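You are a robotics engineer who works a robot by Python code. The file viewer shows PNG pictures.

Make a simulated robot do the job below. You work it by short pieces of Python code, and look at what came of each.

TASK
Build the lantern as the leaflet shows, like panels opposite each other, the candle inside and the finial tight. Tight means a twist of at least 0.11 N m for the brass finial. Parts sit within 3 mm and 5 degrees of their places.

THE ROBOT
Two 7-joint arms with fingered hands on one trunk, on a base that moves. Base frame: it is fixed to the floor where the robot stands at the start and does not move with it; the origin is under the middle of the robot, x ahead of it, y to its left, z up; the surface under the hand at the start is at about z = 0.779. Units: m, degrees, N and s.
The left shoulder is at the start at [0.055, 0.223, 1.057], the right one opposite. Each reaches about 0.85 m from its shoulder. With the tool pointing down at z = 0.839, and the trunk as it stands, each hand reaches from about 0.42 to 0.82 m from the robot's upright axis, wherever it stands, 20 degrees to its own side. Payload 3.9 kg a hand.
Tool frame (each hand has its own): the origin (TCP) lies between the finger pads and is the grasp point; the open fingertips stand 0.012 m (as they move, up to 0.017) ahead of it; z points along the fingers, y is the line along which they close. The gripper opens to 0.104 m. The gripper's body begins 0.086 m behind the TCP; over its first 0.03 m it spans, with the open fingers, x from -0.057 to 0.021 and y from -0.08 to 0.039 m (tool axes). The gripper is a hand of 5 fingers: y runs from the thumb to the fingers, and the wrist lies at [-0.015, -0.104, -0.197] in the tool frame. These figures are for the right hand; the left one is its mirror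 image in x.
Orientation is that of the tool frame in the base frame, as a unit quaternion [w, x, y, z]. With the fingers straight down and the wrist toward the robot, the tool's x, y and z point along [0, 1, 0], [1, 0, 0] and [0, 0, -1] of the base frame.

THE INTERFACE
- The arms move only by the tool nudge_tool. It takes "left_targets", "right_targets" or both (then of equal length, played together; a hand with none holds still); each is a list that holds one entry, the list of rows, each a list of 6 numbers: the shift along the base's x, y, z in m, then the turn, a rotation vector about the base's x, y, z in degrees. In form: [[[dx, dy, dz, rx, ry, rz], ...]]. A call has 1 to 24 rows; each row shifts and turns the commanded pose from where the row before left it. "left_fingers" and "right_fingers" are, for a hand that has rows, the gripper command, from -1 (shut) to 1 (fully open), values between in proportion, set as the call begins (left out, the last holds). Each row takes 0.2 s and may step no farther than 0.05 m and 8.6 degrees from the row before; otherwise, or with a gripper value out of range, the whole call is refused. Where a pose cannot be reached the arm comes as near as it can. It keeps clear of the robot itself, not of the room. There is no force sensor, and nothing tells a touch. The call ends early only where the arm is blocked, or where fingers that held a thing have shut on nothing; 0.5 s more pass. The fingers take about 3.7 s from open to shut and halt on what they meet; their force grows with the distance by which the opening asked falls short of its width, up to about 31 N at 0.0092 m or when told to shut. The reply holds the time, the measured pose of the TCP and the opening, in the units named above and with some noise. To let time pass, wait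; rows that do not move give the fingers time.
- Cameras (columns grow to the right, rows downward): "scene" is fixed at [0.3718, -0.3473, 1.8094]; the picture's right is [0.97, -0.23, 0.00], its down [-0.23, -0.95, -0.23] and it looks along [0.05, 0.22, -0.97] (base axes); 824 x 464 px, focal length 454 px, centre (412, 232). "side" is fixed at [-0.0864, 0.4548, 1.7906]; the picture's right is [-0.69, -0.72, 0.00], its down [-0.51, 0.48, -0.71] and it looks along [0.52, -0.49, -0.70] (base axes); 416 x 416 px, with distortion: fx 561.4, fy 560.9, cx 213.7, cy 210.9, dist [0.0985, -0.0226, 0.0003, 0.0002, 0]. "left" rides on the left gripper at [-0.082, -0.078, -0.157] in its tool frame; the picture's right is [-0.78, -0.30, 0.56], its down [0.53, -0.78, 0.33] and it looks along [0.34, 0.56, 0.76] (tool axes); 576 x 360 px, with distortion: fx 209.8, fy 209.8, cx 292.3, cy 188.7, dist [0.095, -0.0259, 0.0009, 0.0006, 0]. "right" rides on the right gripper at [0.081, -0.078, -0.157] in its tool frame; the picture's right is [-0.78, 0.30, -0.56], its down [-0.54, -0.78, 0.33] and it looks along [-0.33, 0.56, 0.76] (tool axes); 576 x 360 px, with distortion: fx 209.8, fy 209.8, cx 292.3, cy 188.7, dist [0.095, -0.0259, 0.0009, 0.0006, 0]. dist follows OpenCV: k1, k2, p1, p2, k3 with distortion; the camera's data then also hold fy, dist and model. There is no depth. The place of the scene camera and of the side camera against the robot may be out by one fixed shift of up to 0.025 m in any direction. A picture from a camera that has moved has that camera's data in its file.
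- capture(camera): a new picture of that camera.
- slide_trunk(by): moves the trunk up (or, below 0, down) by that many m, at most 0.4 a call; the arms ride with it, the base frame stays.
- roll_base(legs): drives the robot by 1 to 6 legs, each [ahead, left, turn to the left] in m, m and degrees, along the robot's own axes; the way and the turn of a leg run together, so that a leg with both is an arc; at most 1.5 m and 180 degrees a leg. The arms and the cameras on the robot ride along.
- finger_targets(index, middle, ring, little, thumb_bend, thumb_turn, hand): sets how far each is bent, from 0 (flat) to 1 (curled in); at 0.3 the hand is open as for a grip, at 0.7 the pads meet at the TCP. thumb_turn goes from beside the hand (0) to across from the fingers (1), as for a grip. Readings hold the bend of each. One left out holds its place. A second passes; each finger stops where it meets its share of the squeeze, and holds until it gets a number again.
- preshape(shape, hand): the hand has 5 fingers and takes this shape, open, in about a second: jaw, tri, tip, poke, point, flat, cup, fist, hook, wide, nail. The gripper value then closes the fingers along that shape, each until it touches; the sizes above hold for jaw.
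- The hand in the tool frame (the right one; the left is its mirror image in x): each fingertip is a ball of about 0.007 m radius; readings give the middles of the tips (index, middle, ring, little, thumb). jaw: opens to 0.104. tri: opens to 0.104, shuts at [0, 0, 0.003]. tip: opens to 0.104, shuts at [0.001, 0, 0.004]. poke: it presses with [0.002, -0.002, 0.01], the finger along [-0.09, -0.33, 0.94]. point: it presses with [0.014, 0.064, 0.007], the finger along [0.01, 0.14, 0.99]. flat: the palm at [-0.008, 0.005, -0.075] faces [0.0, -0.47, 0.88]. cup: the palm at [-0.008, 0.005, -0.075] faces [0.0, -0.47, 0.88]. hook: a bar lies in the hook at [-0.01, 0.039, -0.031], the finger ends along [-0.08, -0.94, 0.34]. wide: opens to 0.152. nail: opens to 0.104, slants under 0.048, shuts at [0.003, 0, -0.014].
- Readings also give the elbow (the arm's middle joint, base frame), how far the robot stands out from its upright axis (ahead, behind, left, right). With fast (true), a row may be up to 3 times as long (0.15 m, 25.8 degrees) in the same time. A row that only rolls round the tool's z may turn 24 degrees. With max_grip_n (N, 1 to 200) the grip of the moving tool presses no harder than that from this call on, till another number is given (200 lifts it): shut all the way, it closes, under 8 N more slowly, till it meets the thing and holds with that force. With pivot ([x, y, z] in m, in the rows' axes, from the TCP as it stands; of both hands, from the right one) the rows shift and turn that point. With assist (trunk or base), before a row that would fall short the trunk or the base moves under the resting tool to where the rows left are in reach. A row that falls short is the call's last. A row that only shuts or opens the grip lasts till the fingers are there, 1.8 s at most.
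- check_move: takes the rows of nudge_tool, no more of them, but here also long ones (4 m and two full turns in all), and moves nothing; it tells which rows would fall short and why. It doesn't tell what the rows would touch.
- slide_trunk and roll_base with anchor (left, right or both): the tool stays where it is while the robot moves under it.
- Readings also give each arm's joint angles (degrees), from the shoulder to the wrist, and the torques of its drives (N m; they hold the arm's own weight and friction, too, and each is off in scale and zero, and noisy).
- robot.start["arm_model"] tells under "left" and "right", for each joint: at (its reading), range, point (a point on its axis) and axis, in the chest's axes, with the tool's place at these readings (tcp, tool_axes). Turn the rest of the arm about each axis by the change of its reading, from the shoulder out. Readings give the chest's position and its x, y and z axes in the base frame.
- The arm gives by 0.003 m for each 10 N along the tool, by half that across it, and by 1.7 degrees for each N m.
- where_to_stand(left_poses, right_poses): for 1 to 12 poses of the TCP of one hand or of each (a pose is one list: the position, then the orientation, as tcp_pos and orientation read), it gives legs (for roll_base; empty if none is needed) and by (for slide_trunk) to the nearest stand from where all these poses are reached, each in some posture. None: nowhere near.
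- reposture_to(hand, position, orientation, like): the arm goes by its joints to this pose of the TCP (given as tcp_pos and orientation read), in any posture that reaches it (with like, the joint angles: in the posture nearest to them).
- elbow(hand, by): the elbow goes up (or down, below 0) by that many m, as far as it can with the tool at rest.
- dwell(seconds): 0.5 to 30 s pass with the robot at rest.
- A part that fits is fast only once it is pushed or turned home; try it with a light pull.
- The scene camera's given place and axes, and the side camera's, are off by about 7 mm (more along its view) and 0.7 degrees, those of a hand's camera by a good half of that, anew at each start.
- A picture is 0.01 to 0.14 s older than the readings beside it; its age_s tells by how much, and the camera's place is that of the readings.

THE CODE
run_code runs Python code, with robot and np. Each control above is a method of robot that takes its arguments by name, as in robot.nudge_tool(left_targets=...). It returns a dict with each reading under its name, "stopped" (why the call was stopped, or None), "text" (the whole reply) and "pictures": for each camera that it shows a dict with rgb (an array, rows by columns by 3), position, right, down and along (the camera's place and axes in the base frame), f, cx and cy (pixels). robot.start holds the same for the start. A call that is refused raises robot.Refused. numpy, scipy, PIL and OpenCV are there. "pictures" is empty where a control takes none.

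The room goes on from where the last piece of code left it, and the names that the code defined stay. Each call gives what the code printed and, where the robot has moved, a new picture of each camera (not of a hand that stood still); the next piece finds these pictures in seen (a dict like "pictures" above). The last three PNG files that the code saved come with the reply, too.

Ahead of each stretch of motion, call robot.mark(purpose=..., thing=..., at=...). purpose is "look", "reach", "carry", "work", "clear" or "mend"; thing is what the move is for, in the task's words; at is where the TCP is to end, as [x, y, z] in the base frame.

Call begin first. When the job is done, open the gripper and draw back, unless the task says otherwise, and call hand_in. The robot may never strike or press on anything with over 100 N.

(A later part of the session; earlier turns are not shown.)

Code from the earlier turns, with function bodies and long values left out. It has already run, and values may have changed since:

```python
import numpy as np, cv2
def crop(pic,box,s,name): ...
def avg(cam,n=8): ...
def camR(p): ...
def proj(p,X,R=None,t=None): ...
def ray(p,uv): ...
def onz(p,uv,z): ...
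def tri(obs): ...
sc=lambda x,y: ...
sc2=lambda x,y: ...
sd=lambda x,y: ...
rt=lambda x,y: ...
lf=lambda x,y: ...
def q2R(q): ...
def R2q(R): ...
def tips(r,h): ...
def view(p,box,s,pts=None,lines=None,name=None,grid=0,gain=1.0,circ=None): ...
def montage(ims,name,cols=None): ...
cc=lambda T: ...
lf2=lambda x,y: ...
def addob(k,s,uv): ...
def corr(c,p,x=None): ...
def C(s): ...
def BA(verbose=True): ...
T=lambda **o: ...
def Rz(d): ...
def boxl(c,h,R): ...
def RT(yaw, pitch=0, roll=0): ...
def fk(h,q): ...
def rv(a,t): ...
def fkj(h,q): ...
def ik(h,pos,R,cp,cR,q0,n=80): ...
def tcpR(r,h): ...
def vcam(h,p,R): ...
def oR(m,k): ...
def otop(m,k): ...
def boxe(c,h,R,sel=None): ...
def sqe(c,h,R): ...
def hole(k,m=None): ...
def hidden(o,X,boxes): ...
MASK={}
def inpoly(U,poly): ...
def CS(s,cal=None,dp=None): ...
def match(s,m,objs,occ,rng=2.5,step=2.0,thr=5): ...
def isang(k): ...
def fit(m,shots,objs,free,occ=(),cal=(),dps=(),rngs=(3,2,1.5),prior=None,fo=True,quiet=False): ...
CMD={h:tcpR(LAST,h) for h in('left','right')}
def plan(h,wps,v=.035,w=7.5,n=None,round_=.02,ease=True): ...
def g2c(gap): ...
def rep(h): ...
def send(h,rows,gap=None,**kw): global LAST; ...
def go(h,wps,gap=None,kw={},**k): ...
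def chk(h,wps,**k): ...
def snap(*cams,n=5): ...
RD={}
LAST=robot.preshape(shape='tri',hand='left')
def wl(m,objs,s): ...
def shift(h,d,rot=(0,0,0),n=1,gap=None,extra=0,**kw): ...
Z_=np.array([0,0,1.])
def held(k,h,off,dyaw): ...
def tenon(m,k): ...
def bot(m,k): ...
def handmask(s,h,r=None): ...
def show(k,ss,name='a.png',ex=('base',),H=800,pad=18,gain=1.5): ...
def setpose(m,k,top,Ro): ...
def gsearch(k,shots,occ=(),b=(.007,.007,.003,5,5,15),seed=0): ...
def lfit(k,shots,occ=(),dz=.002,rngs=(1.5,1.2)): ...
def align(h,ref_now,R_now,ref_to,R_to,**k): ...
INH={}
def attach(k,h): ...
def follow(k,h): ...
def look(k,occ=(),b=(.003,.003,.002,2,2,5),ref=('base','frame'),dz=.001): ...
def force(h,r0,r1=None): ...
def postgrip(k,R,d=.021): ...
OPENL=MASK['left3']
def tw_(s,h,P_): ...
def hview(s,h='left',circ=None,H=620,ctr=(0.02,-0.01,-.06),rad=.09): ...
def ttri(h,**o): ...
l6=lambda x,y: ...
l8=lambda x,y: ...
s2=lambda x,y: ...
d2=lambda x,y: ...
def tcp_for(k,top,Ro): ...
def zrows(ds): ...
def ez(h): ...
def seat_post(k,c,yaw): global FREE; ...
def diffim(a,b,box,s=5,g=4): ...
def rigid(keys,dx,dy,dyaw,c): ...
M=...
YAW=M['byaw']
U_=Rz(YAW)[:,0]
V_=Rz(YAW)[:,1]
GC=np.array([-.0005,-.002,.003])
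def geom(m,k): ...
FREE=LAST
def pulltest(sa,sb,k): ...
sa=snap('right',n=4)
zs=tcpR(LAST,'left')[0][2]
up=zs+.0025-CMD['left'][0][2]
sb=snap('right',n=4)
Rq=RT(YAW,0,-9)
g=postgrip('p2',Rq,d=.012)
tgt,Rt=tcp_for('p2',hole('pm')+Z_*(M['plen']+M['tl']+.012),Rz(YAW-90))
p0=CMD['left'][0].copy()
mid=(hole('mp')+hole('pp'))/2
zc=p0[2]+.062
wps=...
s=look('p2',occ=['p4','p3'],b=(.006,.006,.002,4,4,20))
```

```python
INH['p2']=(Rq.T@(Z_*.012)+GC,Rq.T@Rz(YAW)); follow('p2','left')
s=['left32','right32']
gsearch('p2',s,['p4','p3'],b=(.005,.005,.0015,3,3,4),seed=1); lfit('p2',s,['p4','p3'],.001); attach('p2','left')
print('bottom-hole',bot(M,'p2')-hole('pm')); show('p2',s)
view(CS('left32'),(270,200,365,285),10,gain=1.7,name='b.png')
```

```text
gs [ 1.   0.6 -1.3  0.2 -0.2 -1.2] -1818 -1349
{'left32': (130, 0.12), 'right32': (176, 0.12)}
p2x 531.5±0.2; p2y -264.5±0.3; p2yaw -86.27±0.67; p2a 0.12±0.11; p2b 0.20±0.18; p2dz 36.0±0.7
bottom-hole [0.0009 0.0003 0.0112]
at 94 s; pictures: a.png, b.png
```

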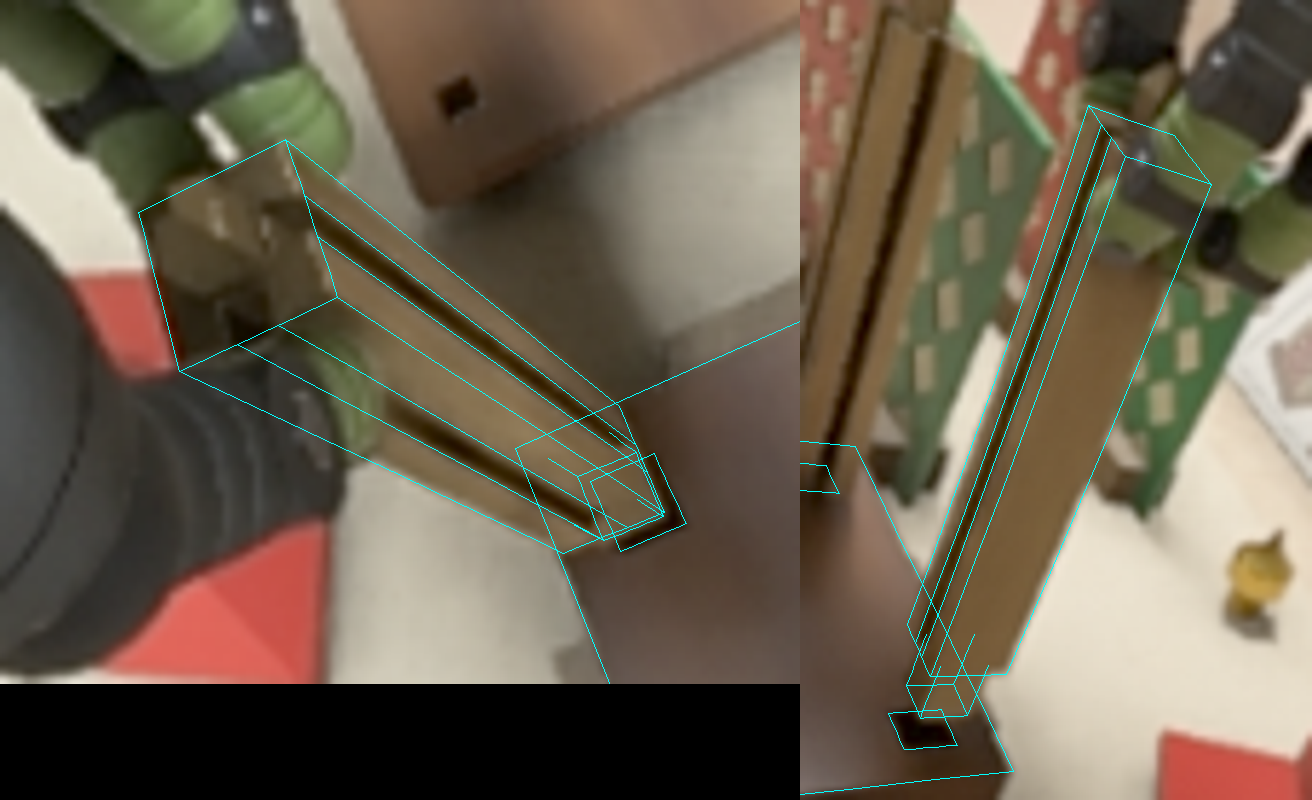

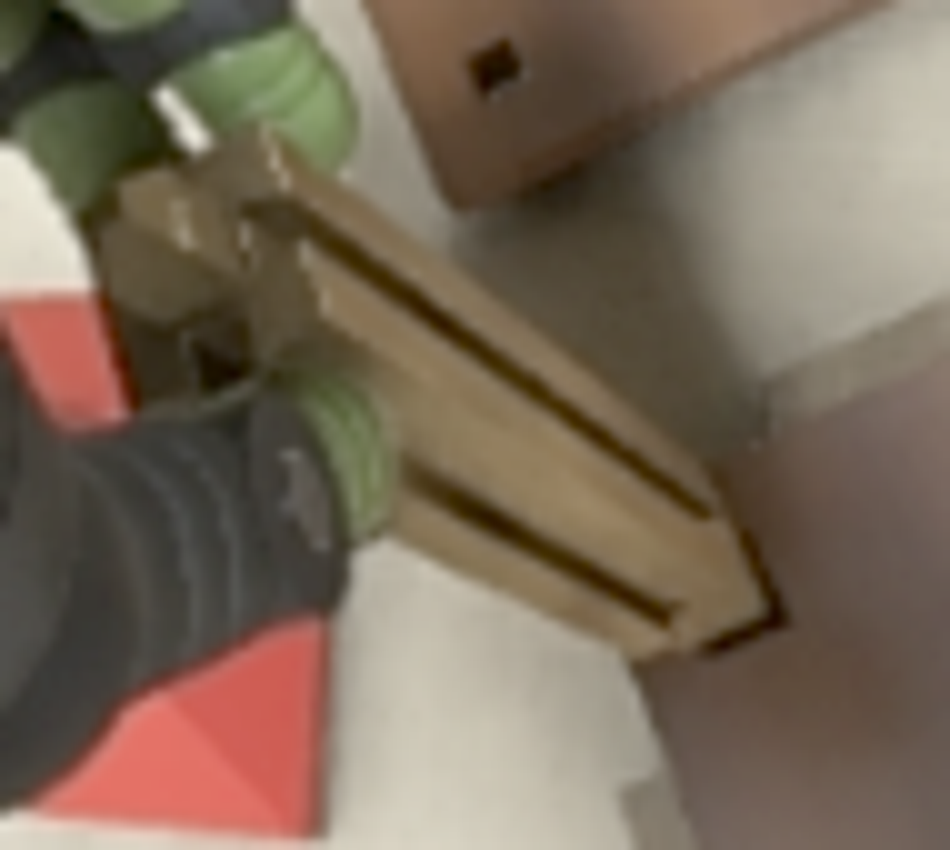

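```python
def seat_post(k,c,yaw):
    global FREE,zs
    F0=LAST; z0=ez('left'); dR=Rz(yaw)@oR(M,k).T; p=tcpR(LAST,'left')[0]; b=bot(M,k); hgt=b[2]-hole(c)[2]
    d=hole(c)+dR@(p-b)-p; Rn=dR@CMD['left'][1]; pc=CMD['left'][0]+d
    go('left',[(pc+Z_*min(.005,hgt*.6),Rn),(pc-Z_*.006,Rn)],v=.005,w=2,round_=.002)
    F=force('left',F0)
    if ez('left')-z0>.002 or F[2]>3.5: print('RESISTANCE'); return False
    FREE=LAST; z0=ez('left')
    robot.mark(purpose='work',thing='post',at=list(tcpR(LAST,'left')[0]-Z_*.013))
    send('left',zrows([-.003,-.004,-.004,-.004,-.003,-.0015,-.001])); force('left',FREE); print('give',ez('left')-z0)
    zs=tcpR(LAST,'left')[0][2]; return True
if seat_post('p2','pm',YAW-90):
    sa=snap('right',n=4)
    up=zs+.0045-CMD['left'][0][2]
    send('left',zrows(up*np.array([.3,.3,.2,.1,.1]))); force('left',FREE); print('rise',tcpR(LAST,'left')[0][2]-zs)
    sb=snap('right',n=4); diffim(sa[0],sb[0],(40,40,290,270),4).save('a.png')
```

```text
left t 95.2 tcp [ 0.532  -0.2652  0.979 ] err mm [0.5 0.6 5.3] rot [-0.57  0.05  0.05] gap 0.0136 stopped None
   q [74.7, -1.2, -77.2, 53.2, 98.3, -63.5, -34.8] tq [14.94, -2.19, 2.5, -1.1, -0.83, -0.38, -0.4]
   ext F [-0.6  0.8 10.4] T [ 0.04 -0.1   0.19]
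RESISTANCE
at 95 s; pictures: scene, left, side
```

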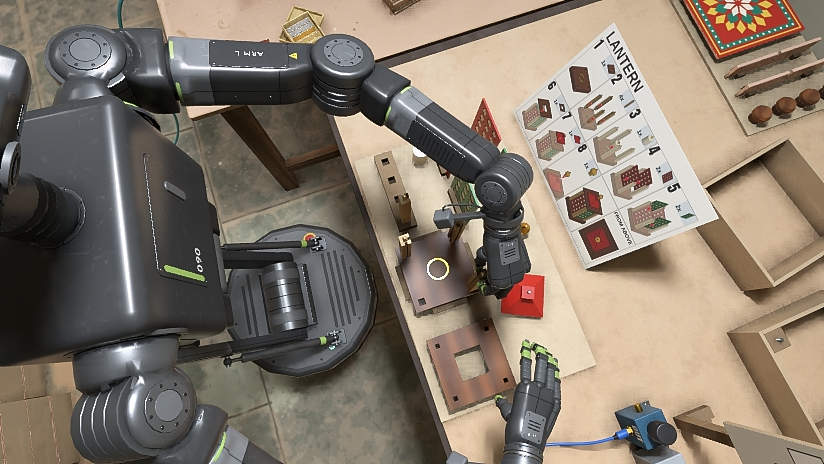

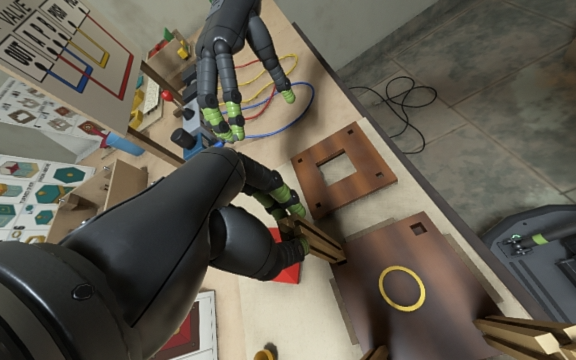

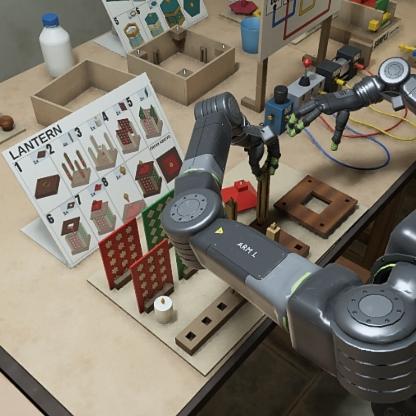

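```python
s=look('p2',occ=['p4','p3'],b=(.003,.003,.002,2,2,3)); print('bottom-hole',bot(M,'p2')-hole('pm'))
montage([view(CS(s[0]),(320,240,360,280),18,gain=1.9),view(CS(s[1]),(170,175,210,215),18,gain=1.8)],'b.png')
```

```text
shots ['left33', 'right33']
{'left33': (382, 0.11), 'right33': (528, 0.13)}

left33 [ 0.1669 -1.0985  0.5667] [ 0.2217 -0.0259 -0.1722]
right33 [0.5877 0.0694 0.0988] [ 0.0032  0.0734 -0.0384]
gs [-0.6 -0.5 -1.4 -1.3  0.4 -0.9] -1778 -1481
{'left33': (131, 0.1), 'right33': (187, 0.11)}
p2x 531.4±0.2; p2y -263.1±0.3; p2yaw -86.05±0.60; p2a -0.51±0.11; p2b -1.88±0.16; p2dz 22.5±0.9
bottom-hole [-0.0007 -0.0046 -0.0022]
at 95 s; pictures: a.png, b.png
```

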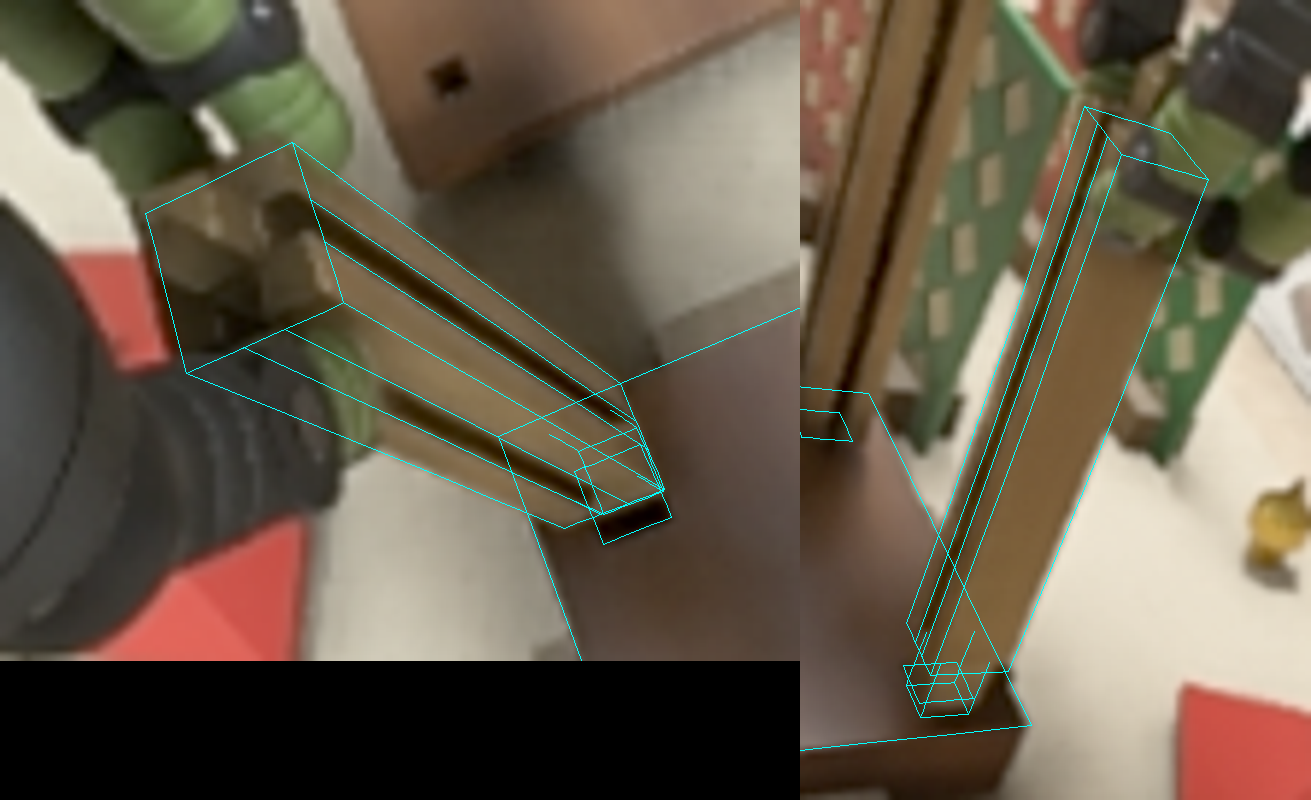

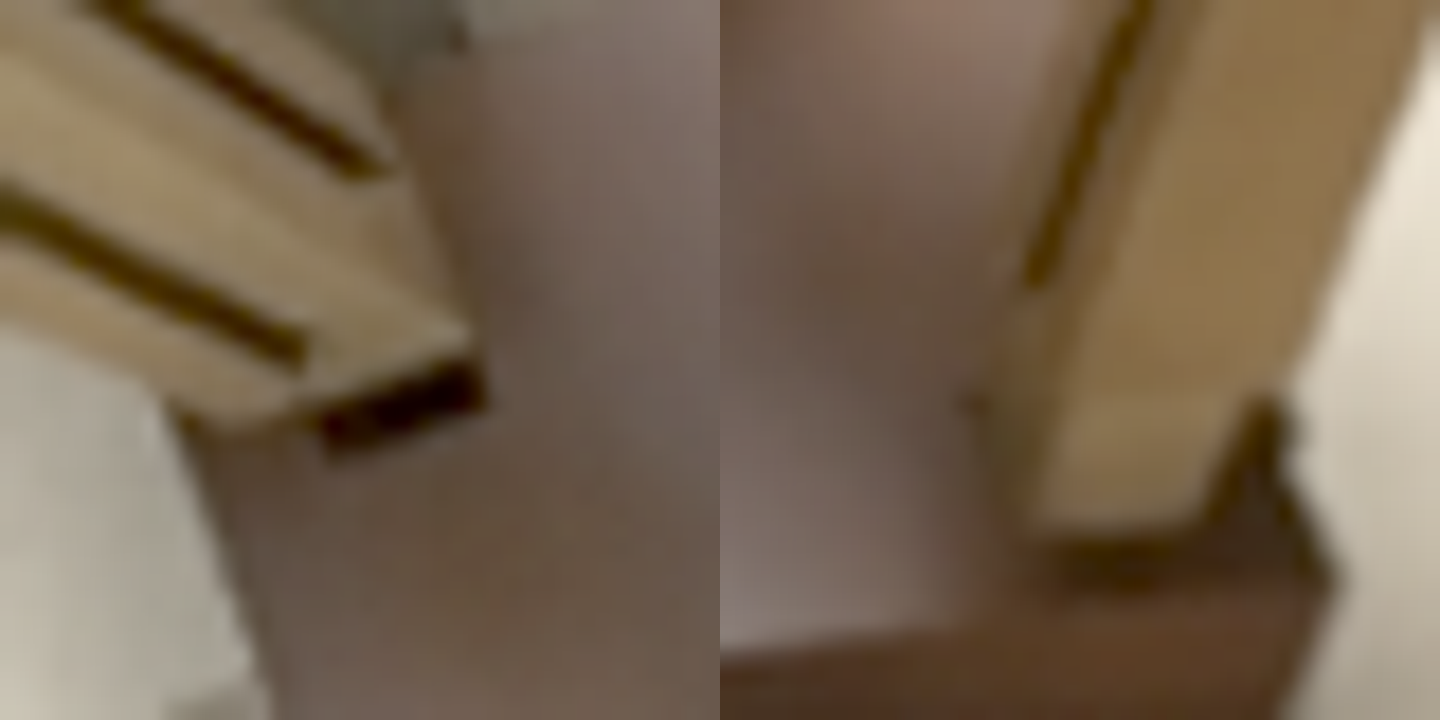

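```python
robot.mark(purpose='mend',thing='post',at=list(tgt-Z_*.032))
send('left',zrows([.003,.003,.002]))
s=look('p2',occ=['p4','p3'],b=(.003,.003,.002,2,2,3)); print('bottom-hole',bot(M,'p2')-hole('pm'))
align('left',bot(M,'p2'),oR(M,'p2'),hole('pm')+Z_*.002,Rz(YAW-90),v=.004,w=1.5)
s=look('p2',occ=['p4','p3'],b=(.003,.003,.002,2,2,3)); print('bottom-hole',bot(M,'p2')-hole('pm'))
montage([view(CS(s[0]),(320,240,360,280),18,gain=1.9),view(CS(s[1]),(170,175,210,215),18,gain=1.8)],'b.png')
```

```text
left t 96.5 tcp [ 0.5319 -0.2663  0.9815] err mm [ 0.4 -0.5 -0.2] rot [-0.21  0.19  0.25] gap 0.0133 stopped None
   q [74.9, -1.1, -77.1, 53.8, 98.0, -63.8, -34.0] tq [19.86, -2.56, 5.72, 0.38, 0.02, 0.18, -0.19]
shots ['left34', 'right34']
{'left34': (395, 0.1), 'right34': (524, 0.13)}

left34 [ 0.299  -0.2589 -0.1596] [ 0.0086  0.0489 -0.1178]
right34 [0.4569 0.0576 0.166 ] [ 0.0007  0.0969 -0.0357]
gs [-0.4  0.4  1.9 -0.1  0.2 -1.2] -1809 -1657
{'left34': (129, 0.11), 'right34': (185, 0.11)}
p2x 531.0±0.2; p2y -263.8±0.3; p2yaw -86.31±0.59; p2a -0.88±0.11; p2b -1.63±0.15; p2dz 26.9±0.8
bottom-hole [-0.0022 -0.0046  0.0022]
move [ 0.1 -0.1 -0.2] [ 1.7 -0.8  1.3]
left t 98.0 tcp [ 0.5321 -0.2657  0.9814] err mm [ 0.5  0.2 -0.1] rot [-0.1  -0.23  0.57] gap 0.012 stopped None
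   q [75.7, -0.7, -78.4, 55.8, 95.8, -62.9, -30.1] tq [19.09, -3.02, 5.53, 0.38, -0.03, 0.22, -0.17]
shots ['left35', 'right35']
{'left35': (399, 0.11), 'right35': (521, 0.13)}

left35 [ 0.2214 -0.4788 -0.1198] [ 0.0244  0.0298 -0.1548]
right35 [0.3981 0.0146 0.163 ] [-0.0109  0.0937 -0.0378]
gs [-2.8  2.6  1.9 -0.3  1.5 -2.6] -1645 -1130
{'left35': (139, 0.15), 'right35': (162, 0.39)}
p2x 528.4±0.2; p2y -260.6±0.3; p2yaw -84.89±0.74; p2a -1.08±0.12; p2b -0.14±0.16; p2dz 28.4±0.8
bottom-hole [-0.0057  0.0029  0.0036]
at 98 s; pictures: scene, side, a.png, b.png
```

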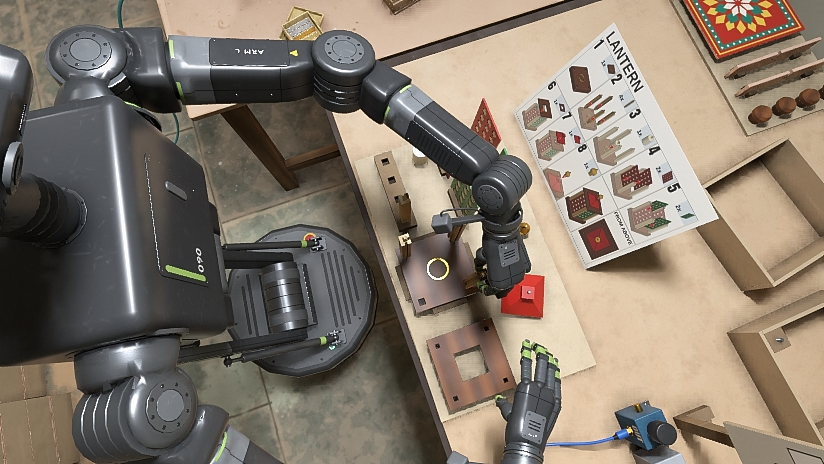

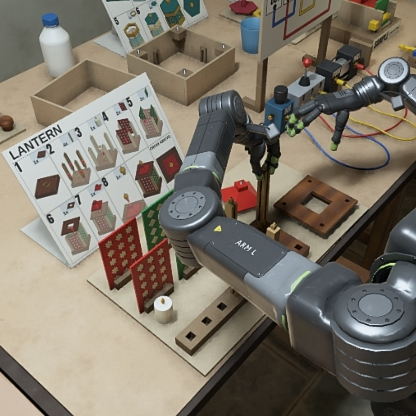

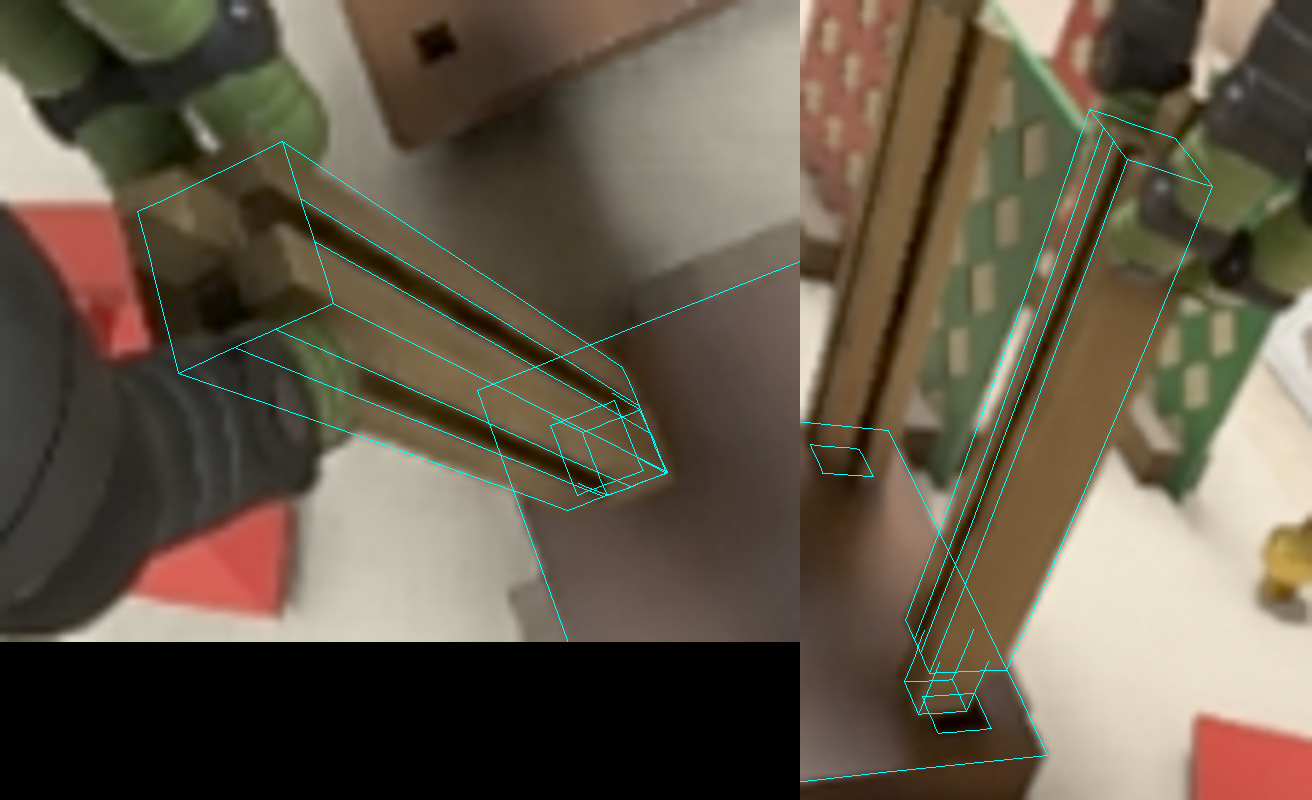

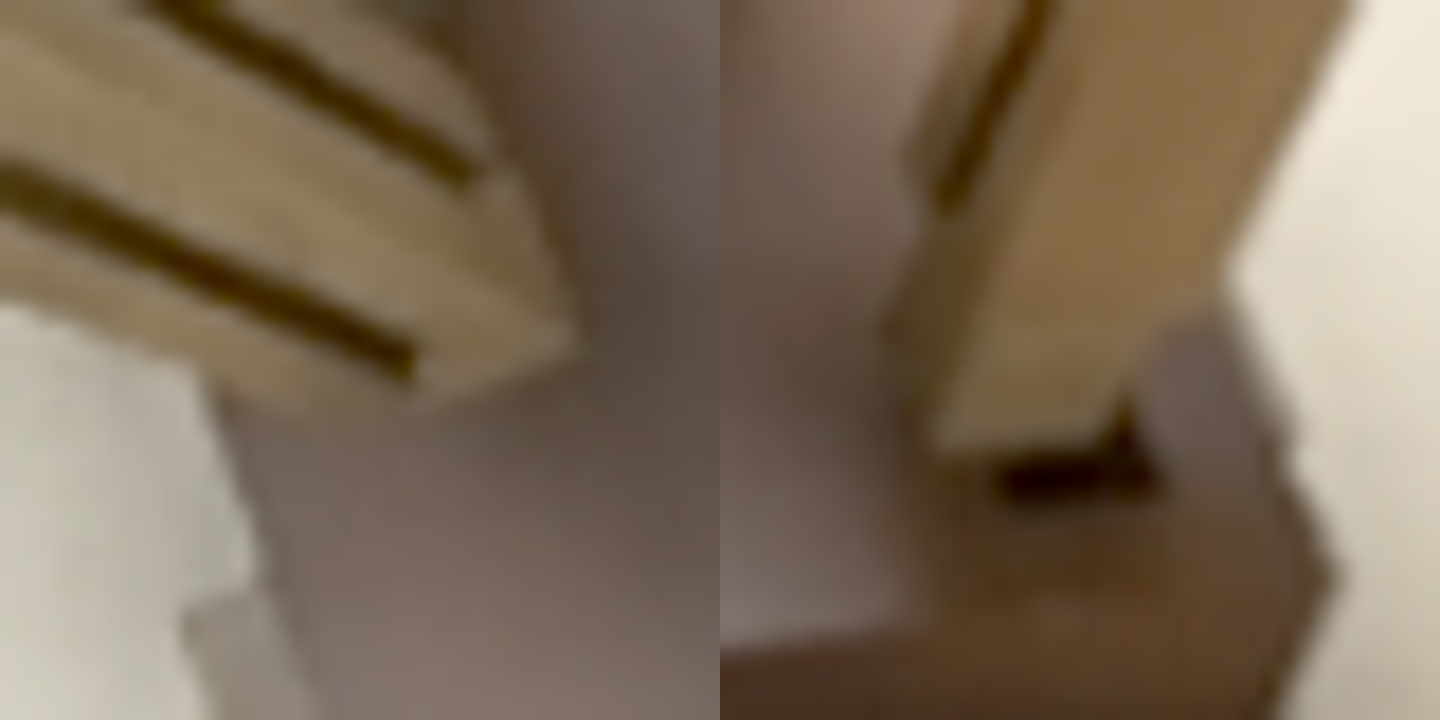

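```python
for i in(32,33,34,35): print(RD[i]['time_s'],[RD[i]['left_fingertips'][j] for j in(0,1,4)])
s=['left35','right35']
gsearch('p2',s,['p4','p3'],b=(.006,.006,.002,3,3,5),seed=1); lfit('p2',s,['p4','p3'],.001); attach('p2','left')
print('bottom-hole',bot(M,'p2')-hole('pm')); show('p2',s)
s2=snap('left',n=3)
montage([view(CS(a),(265,195,365,285),6,gain=1.8) for a in('left32','left34','left35')]+[diffim('left35',s2[0],(265,195,365,285),6)],'b.png',2)
```

```text
93.7 [[-0.0101, 0.0129, 0.0036], [0.0086, 0.0139, 0.0029], [0.0, -0.0158, 0.0021]]
95.2 [[-0.008, 0.0127, 0.0036], [0.0089, 0.0136, 0.0032], [0.0012, -0.0165, 0.0029]]
96.5 [[-0.008, 0.0127, 0.0036], [0.0089, 0.0136, 0.0032], [0.0012, -0.0165, 0.0029]]
98.0 [[-0.0095, 0.0129, 0.0043], [0.0077, 0.013, 0.0037], [0.0012, -0.0165, 0.0029]]
gs [ 3.4 -3.   2.   1.3  1.5 -0.3] -1843 -1744
{'left35': (146, 0.09), 'right35': (187, 0.09)}
p2x 531.7±0.2; p2y -263.5±0.2; p2yaw -84.40±0.64; p2a -2.40±0.10; p2b 1.33±0.14; p2dz 30.1±1.0
bottom-hole [-0.0067  0.0039  0.0055]
shots ['left36']
at 98 s; pictures: a.png, b.png
```

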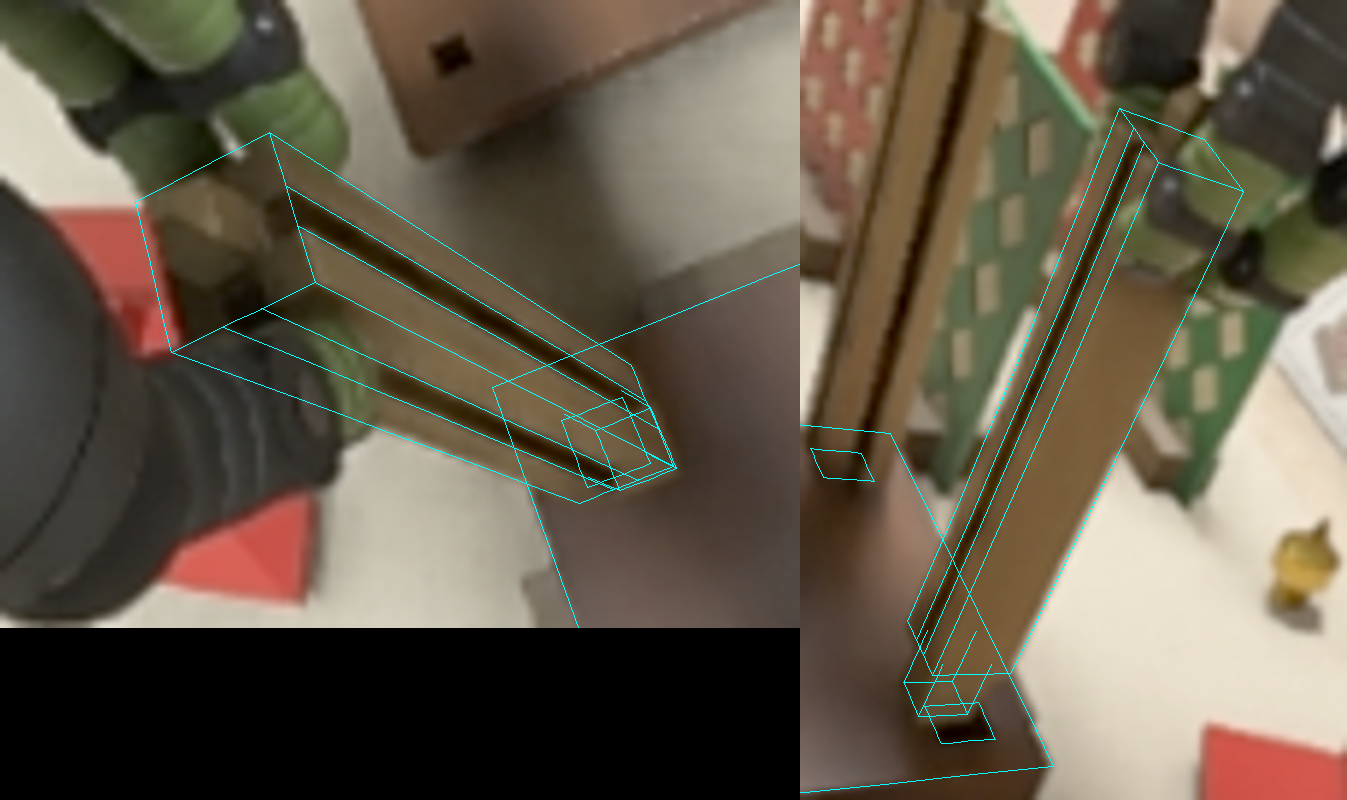

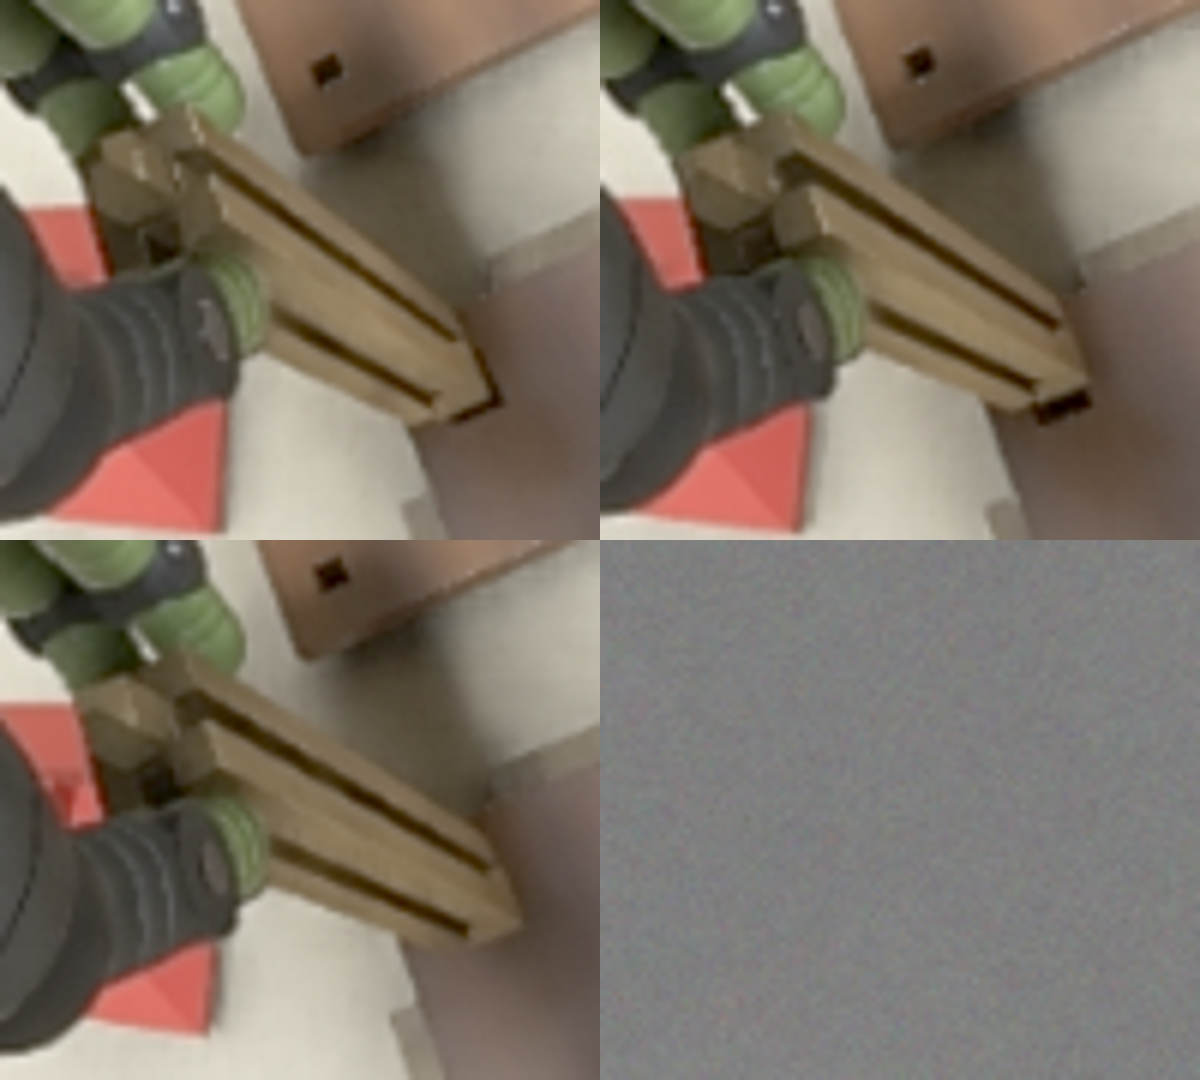

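```python
align('left',bot(M,'p2'),oR(M,'p2'),hole('pm')+Z_*.004,Rz(YAW-90),v=.004,w=1.2)
s=look('p2',occ=['p4','p3'],b=(.004,.004,.002,3,3,3)); print('bottom-hole',bot(M,'p2')-hole('pm'))
montage([view(CS(s[0]),(320,240,360,280),18,gain=1.9),view(CS(s[1]),(170,175,210,215),18,gain=1.8)],'b.png')
```

```text
move [-0.3 -1.  -1.2] [-1.1 -2.5 -0.6]
left t 99.5 tcp [ 0.5317 -0.2663  0.9798] err mm [ 0.3  0.6 -0.5] rot [-0.08 -0.08  0.07] gap 0.0125 stopped None
   q [75.2, 0.3, -78.5, 58.2, 94.5, -61.1, -30.7] tq [18.78, -1.92, 5.57, 0.1, -0.17, 0.26, -0.15]
shots ['left37', 'right37']
{'left37': (410, 0.1), 'right37': (526, 0.14)}

left37 [-0.0393 -0.5363 -0.1475] [ 0.0442 -0.0661 -0.1858]
right37 [0.4555 0.031  0.1955] [-0.0036  0.083  -0.046 ]
gs [ 0.7 -0.5 -0.1  0.2 -0.5  0.6] -1845 -1516
{'left37': (142, 0.14), 'right37': (179, 0.11)}
p2x 531.4±0.2; p2y -264.5±0.3; p2yaw -84.63±0.63; p2a 0.52±0.11; p2b 0.28±0.16; p2dz 27.6±0.7
bottom-hole [0.0019 0.0007 0.0028]
at 100 s; pictures: scene, side, a.png, b.png
```

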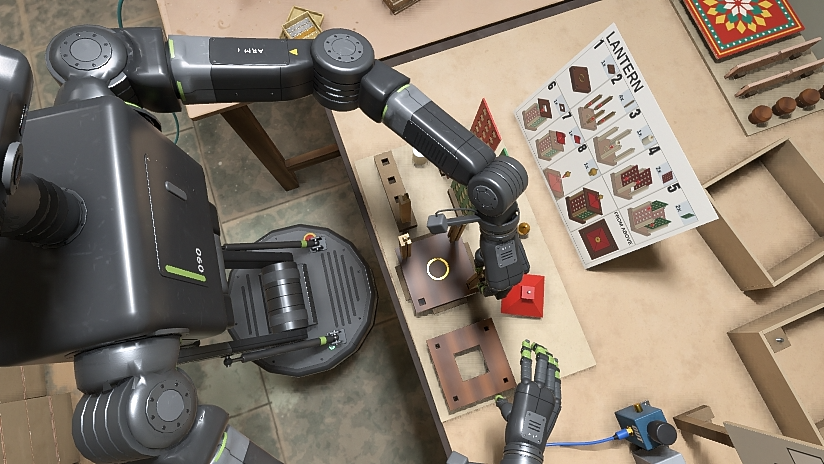

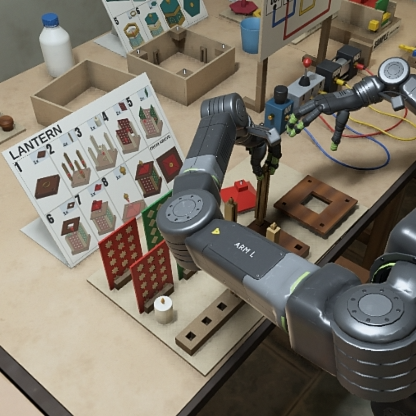

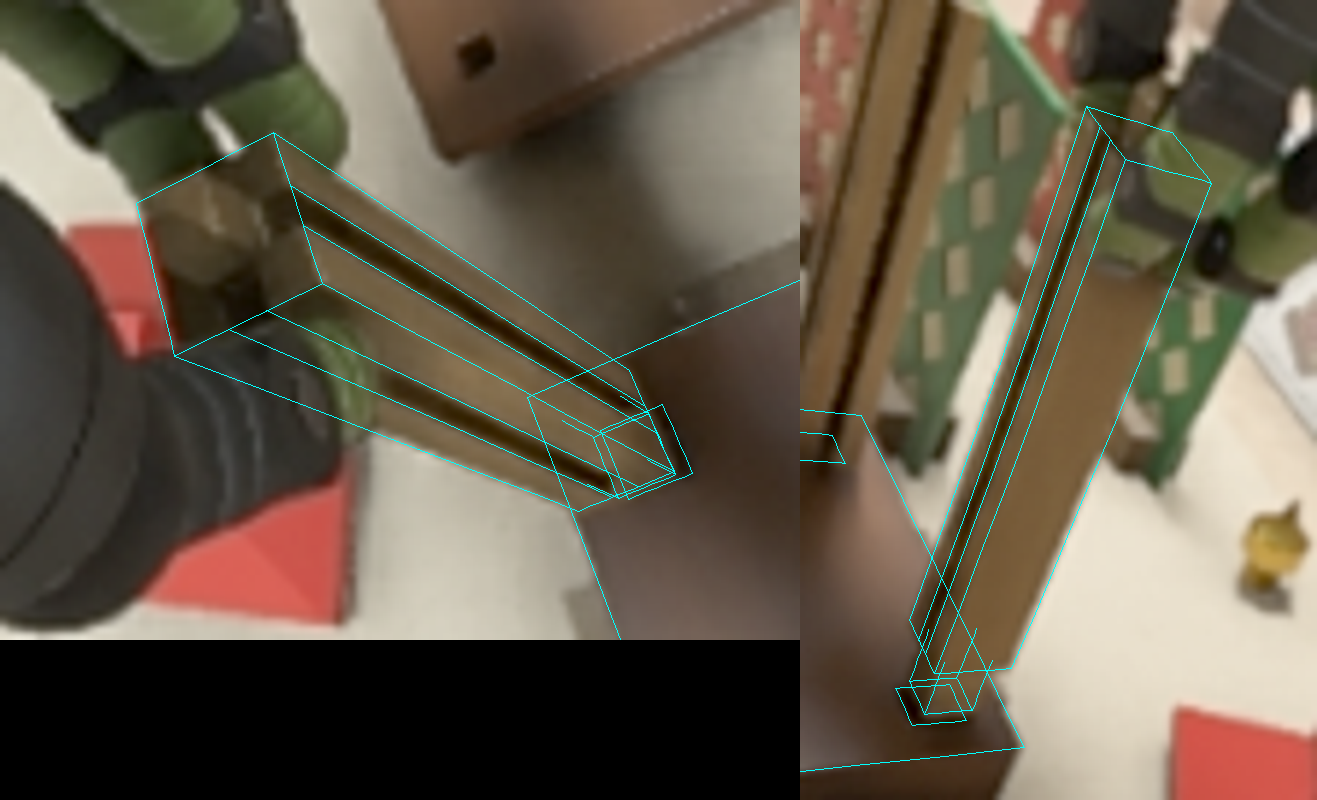

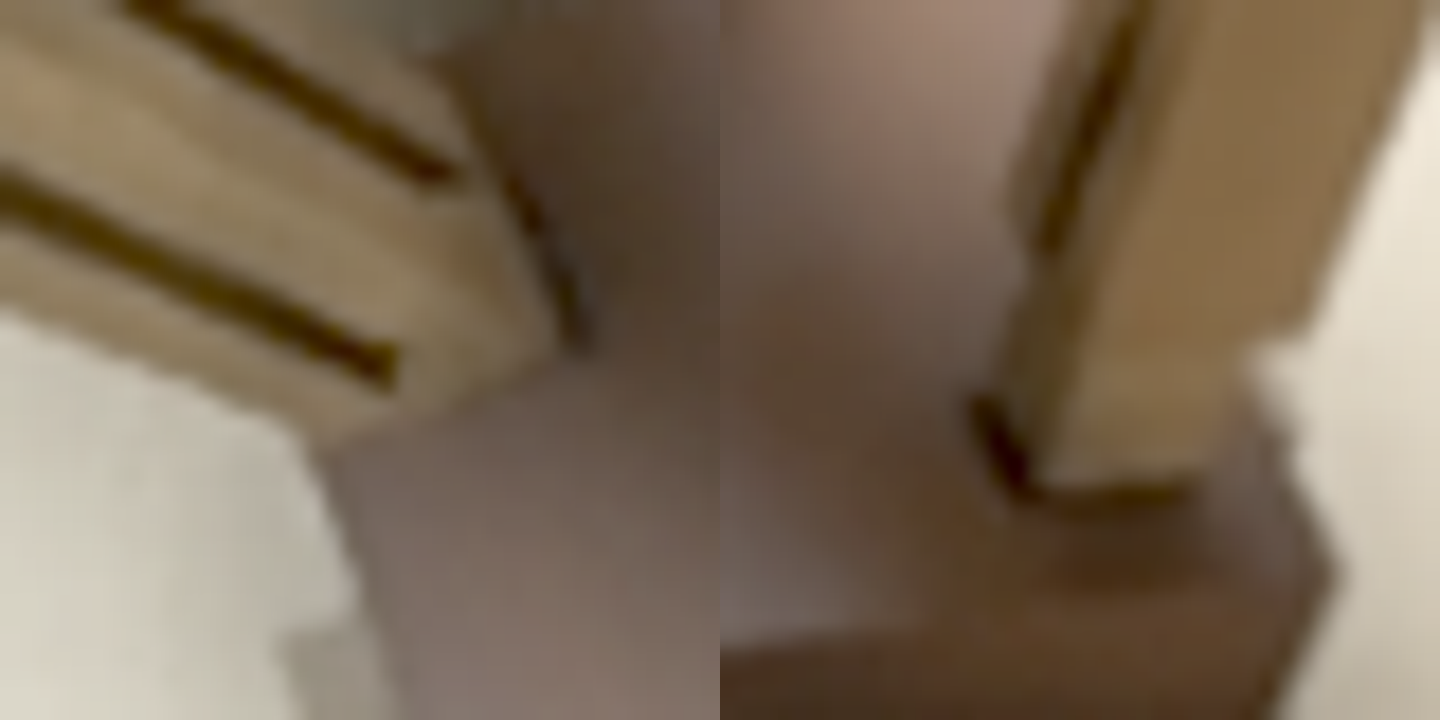

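```python
def ease_in(k,c,occ,tol=.0006):
    for i in range(3):
        e=bot(M,k)-hole(c)
        if np.abs(e[:2]).max()<tol and e[2]<.0035: break
        d=np.r_[-e[:2],min(0,.0018-e[2])]
        shift('left',d,n=max(2,int(abs(d[2])/.003)))
        look(k,occ=occ,b=(.003,.003,.0015,2,2,3)); print('bottom-hole',bot(M,k)-hole(c))
    F0=LAST; z0=ez('left'); e=bot(M,k)-hole(c)
    send('left',[[-e[0]*.6,-e[1]*.6,-.001,0,0,0]]+zrows([-(e[2]+.002)/2]*2)); force('left',F0); print('give',ez('left')-z0)
    look(k,occ=occ,b=(.003,.003,.0015,2,2,3)); print('bottom-hole',bot(M,k)-hole(c))
ease_in('p2','pm',['p4','p3'])
```

```text
left t 100.1 tcp [ 0.5284 -0.2674  0.9792] err mm [-1.1  0.1 -0.1] rot [-0.07 -0.08  0.18] gap 0.0125 stopped None
   q [75.1, 0.5, -78.7, 58.9, 94.3, -60.9, -30.2] tq [17.91, -2.31, 4.82, 0.2, -0.31, 0.19, -0.17]
shots ['left38', 'right38']
{'left38': (402, 0.1), 'right38': (524, 0.13)}

left38 [-0.3057 -0.1456  0.2711] [ 0.0954 -0.1225  0.0099]
right38 [0.4794 0.0725 0.3001] [-0.0043  0.0878 -0.0475]
gs [ 0.9  0.4  0.8  0.1 -0.8 -0.1] -1881 -1262
{'left38': (143, 0.11), 'right38': (181, 0.12)}
p2x 529.0±0.2; p2y -265.3±0.3; p2yaw -84.34±0.62; p2a 1.34±0.11; p2b 0.45±0.16; p2dz 27.3±0.7
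bottom-hole [0.0019 0.0006 0.0026]
left t 100.9 tcp [ 0.5269 -0.2668  0.979 ] err mm [-0.7  1.4  0.5] rot [-0.07 -0.08  0.18] gap 0.0126 stopped None
   q [75.0, 0.5, -78.7, 59.2, 94.1, -60.8, -29.8] tq [17.5, -1.66, 4.81, -0.32, -0.36, 0.13, -0.22]
shots ['left39', 'right39']
{'left39': (392, 0.11), 'right39': (529, 0.13)}

left39 [-0.1038 -0.4627  0.3488] [ 0.0271 -0.0936 -0.1123]
right39 [0.5004 0.0424 0.1817] [-0.0084  0.0834 -0.044 ]
gs [-0.3 -1.5 -0.3  0.3 -0.6 -0.7] -1820 -1636
{'left39': (137, 0.11), 'right39': (182, 0.12)}
p2x 527.1±0.2; p2y -266.0±0.3; p2yaw -84.20±0.62; p2a 1.96±0.11; p2b 0.61±0.17; p2dz 26.8±0.7
bottom-hole [0.0018 0.0006 0.0022]
left t 101.5 tcp [ 0.5271 -0.2693  0.9795] err mm [ 1.3 -0.5  1.4] rot [-0.06 -0.2   0.18] gap 0.0126 stopped None
   q [74.9, 0.6, -78.8, 59.5, 93.9, -60.7, -29.5] tq [17.24, -2.22, 4.74, -0.19, -0.46, -0.04, -0.18]
shots ['left40', 'right40']
{'left40': (398, 0.1), 'right40': (525, 0.13)}

left40 [ 0.4012 -0.2137  0.2002] [ 0.0082  0.0611 -0.1126]
right40 [0.4478 0.057  0.2904] [-0.001   0.0817 -0.0543]
gs [-1.7  1.9  1.   0.1 -0.4 -0.9] -1752 -1359
{'left40': (141, 0.15), 'right40': (185, 0.12)}
p2x 525.6±0.2; p2y -266.5±0.3; p2yaw -84.29±0.61; p2a 2.47±0.11; p2b 0.75±0.17; p2dz 27.7±0.8
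bottom-hole [0.0018 0.0006 0.0031]
left t 102.4 tcp [ 0.5256 -0.2701  0.9787] err mm [ 0.8 -1.   6.7] rot [-0.29 -0.21  0.2 ] gap 0.0127 stopped None
   q [74.6, 0.5, -78.8, 59.5, 93.7, -60.4, -29.6] tq [14.13, -1.57, 2.17, -1.83, -1.05, -0.42, -0.38]
   ext F [-1.8  0.3  7.7] T [ 0.11 -0.21  0.21]
give 0.005327382399150871
shots ['left41', 'right41']
{'left41': (396, 0.11), 'right41': (522, 0.14)}

left41 [-0.0153 -0.1964  0.1876] [-0.082  -0.0772 -0.1384]
right41 [ 0.3066  0.1778 -0.1665] [-0.0794  0.0936  0.001 ]
gs [-0.4 -0.6  0.9  0.5 -0.6  0.3] -1786 -1648
{'left41': (134, 0.11), 'right41': (188, 0.13)}
p2x 523.7±0.2; p2y -267.9±0.3; p2yaw -83.60±0.62; p2a 3.18±0.11; p2b 1.10±0.18; p2dz 27.2±0.8
bottom-hole [0.0017 0.0005 0.0027]
at 102 s; pictures: scene, left, side, a.png
```

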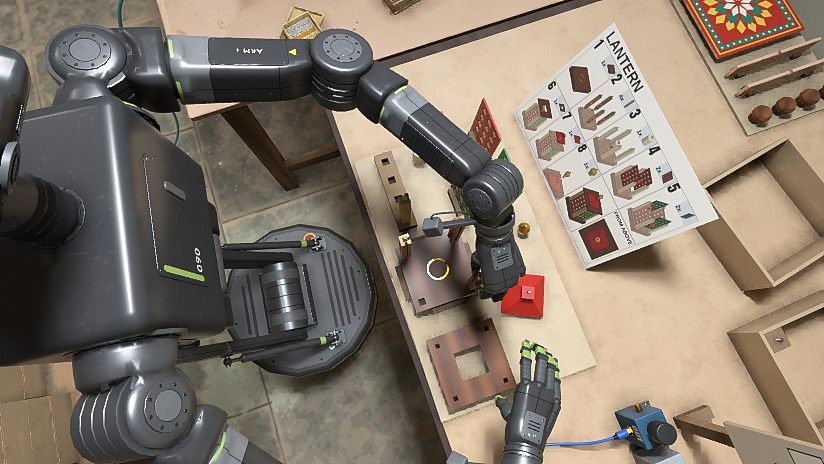

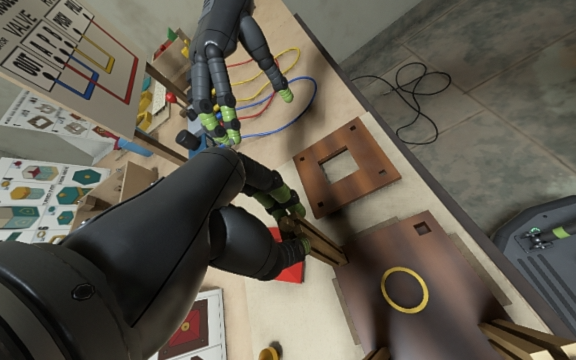

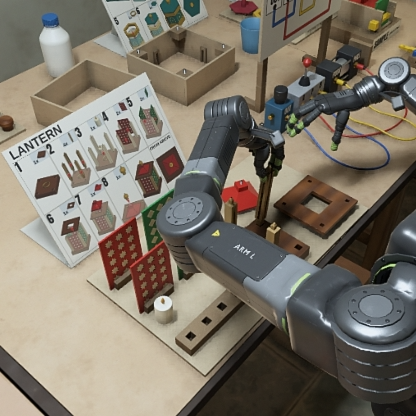

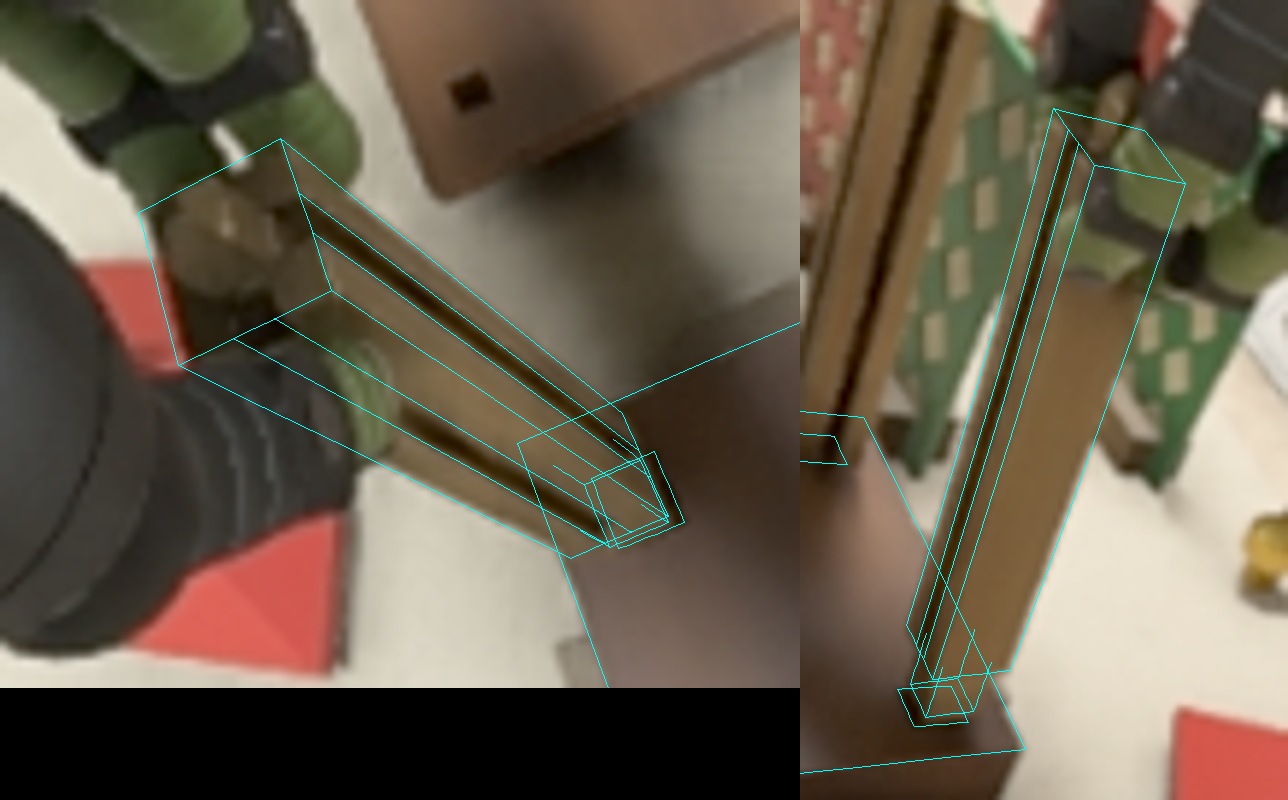

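```python
M['tl']=.0227
send('left',zrows([.003,.004,.003,.002]))
s=look('p2',occ=['p4','p3'],b=(.005,.005,.002,4,4,3)); print('bottom-hole',bot(M,'p2')-hole('pm'))
```

```text
left t 103.5 tcp [ 0.5237 -0.2681  0.9841] err mm [-1.1  1.   0.1] rot [-0.2   0.14  0.19] gap 0.0125 stopped None
   q [75.1, 1.0, -78.5, 60.9, 93.5, -61.0, -28.4] tq [19.52, -2.4, 6.48, 0.02, -0.12, 0.11, -0.21]
shots ['left42', 'right42']
{'left42': (386, 0.11), 'right42': (524, 0.13)}

left42 [ 0.3877 -0.6444  0.9423] [ 0.0334  0.0488 -0.1715]
right42 [ 0.4705  0.2372 -0.0176] [-0.043   0.134  -0.0323]
gs [ 1.6  0.   0.1 -0.5  1.  -1.6] -1766 -1624
{'left42': (136, 0.12), 'right42': (187, 0.09)}
p2x 523.4±0.2; p2y -266.0±0.3; p2yaw -84.64±0.62; p2a 1.86±0.11; p2b 1.00±0.17; p2dz 32.2±0.9
bottom-hole [-0.0022  0.0017  0.0048]
at 104 s; pictures: scene, left, side, a.png
```

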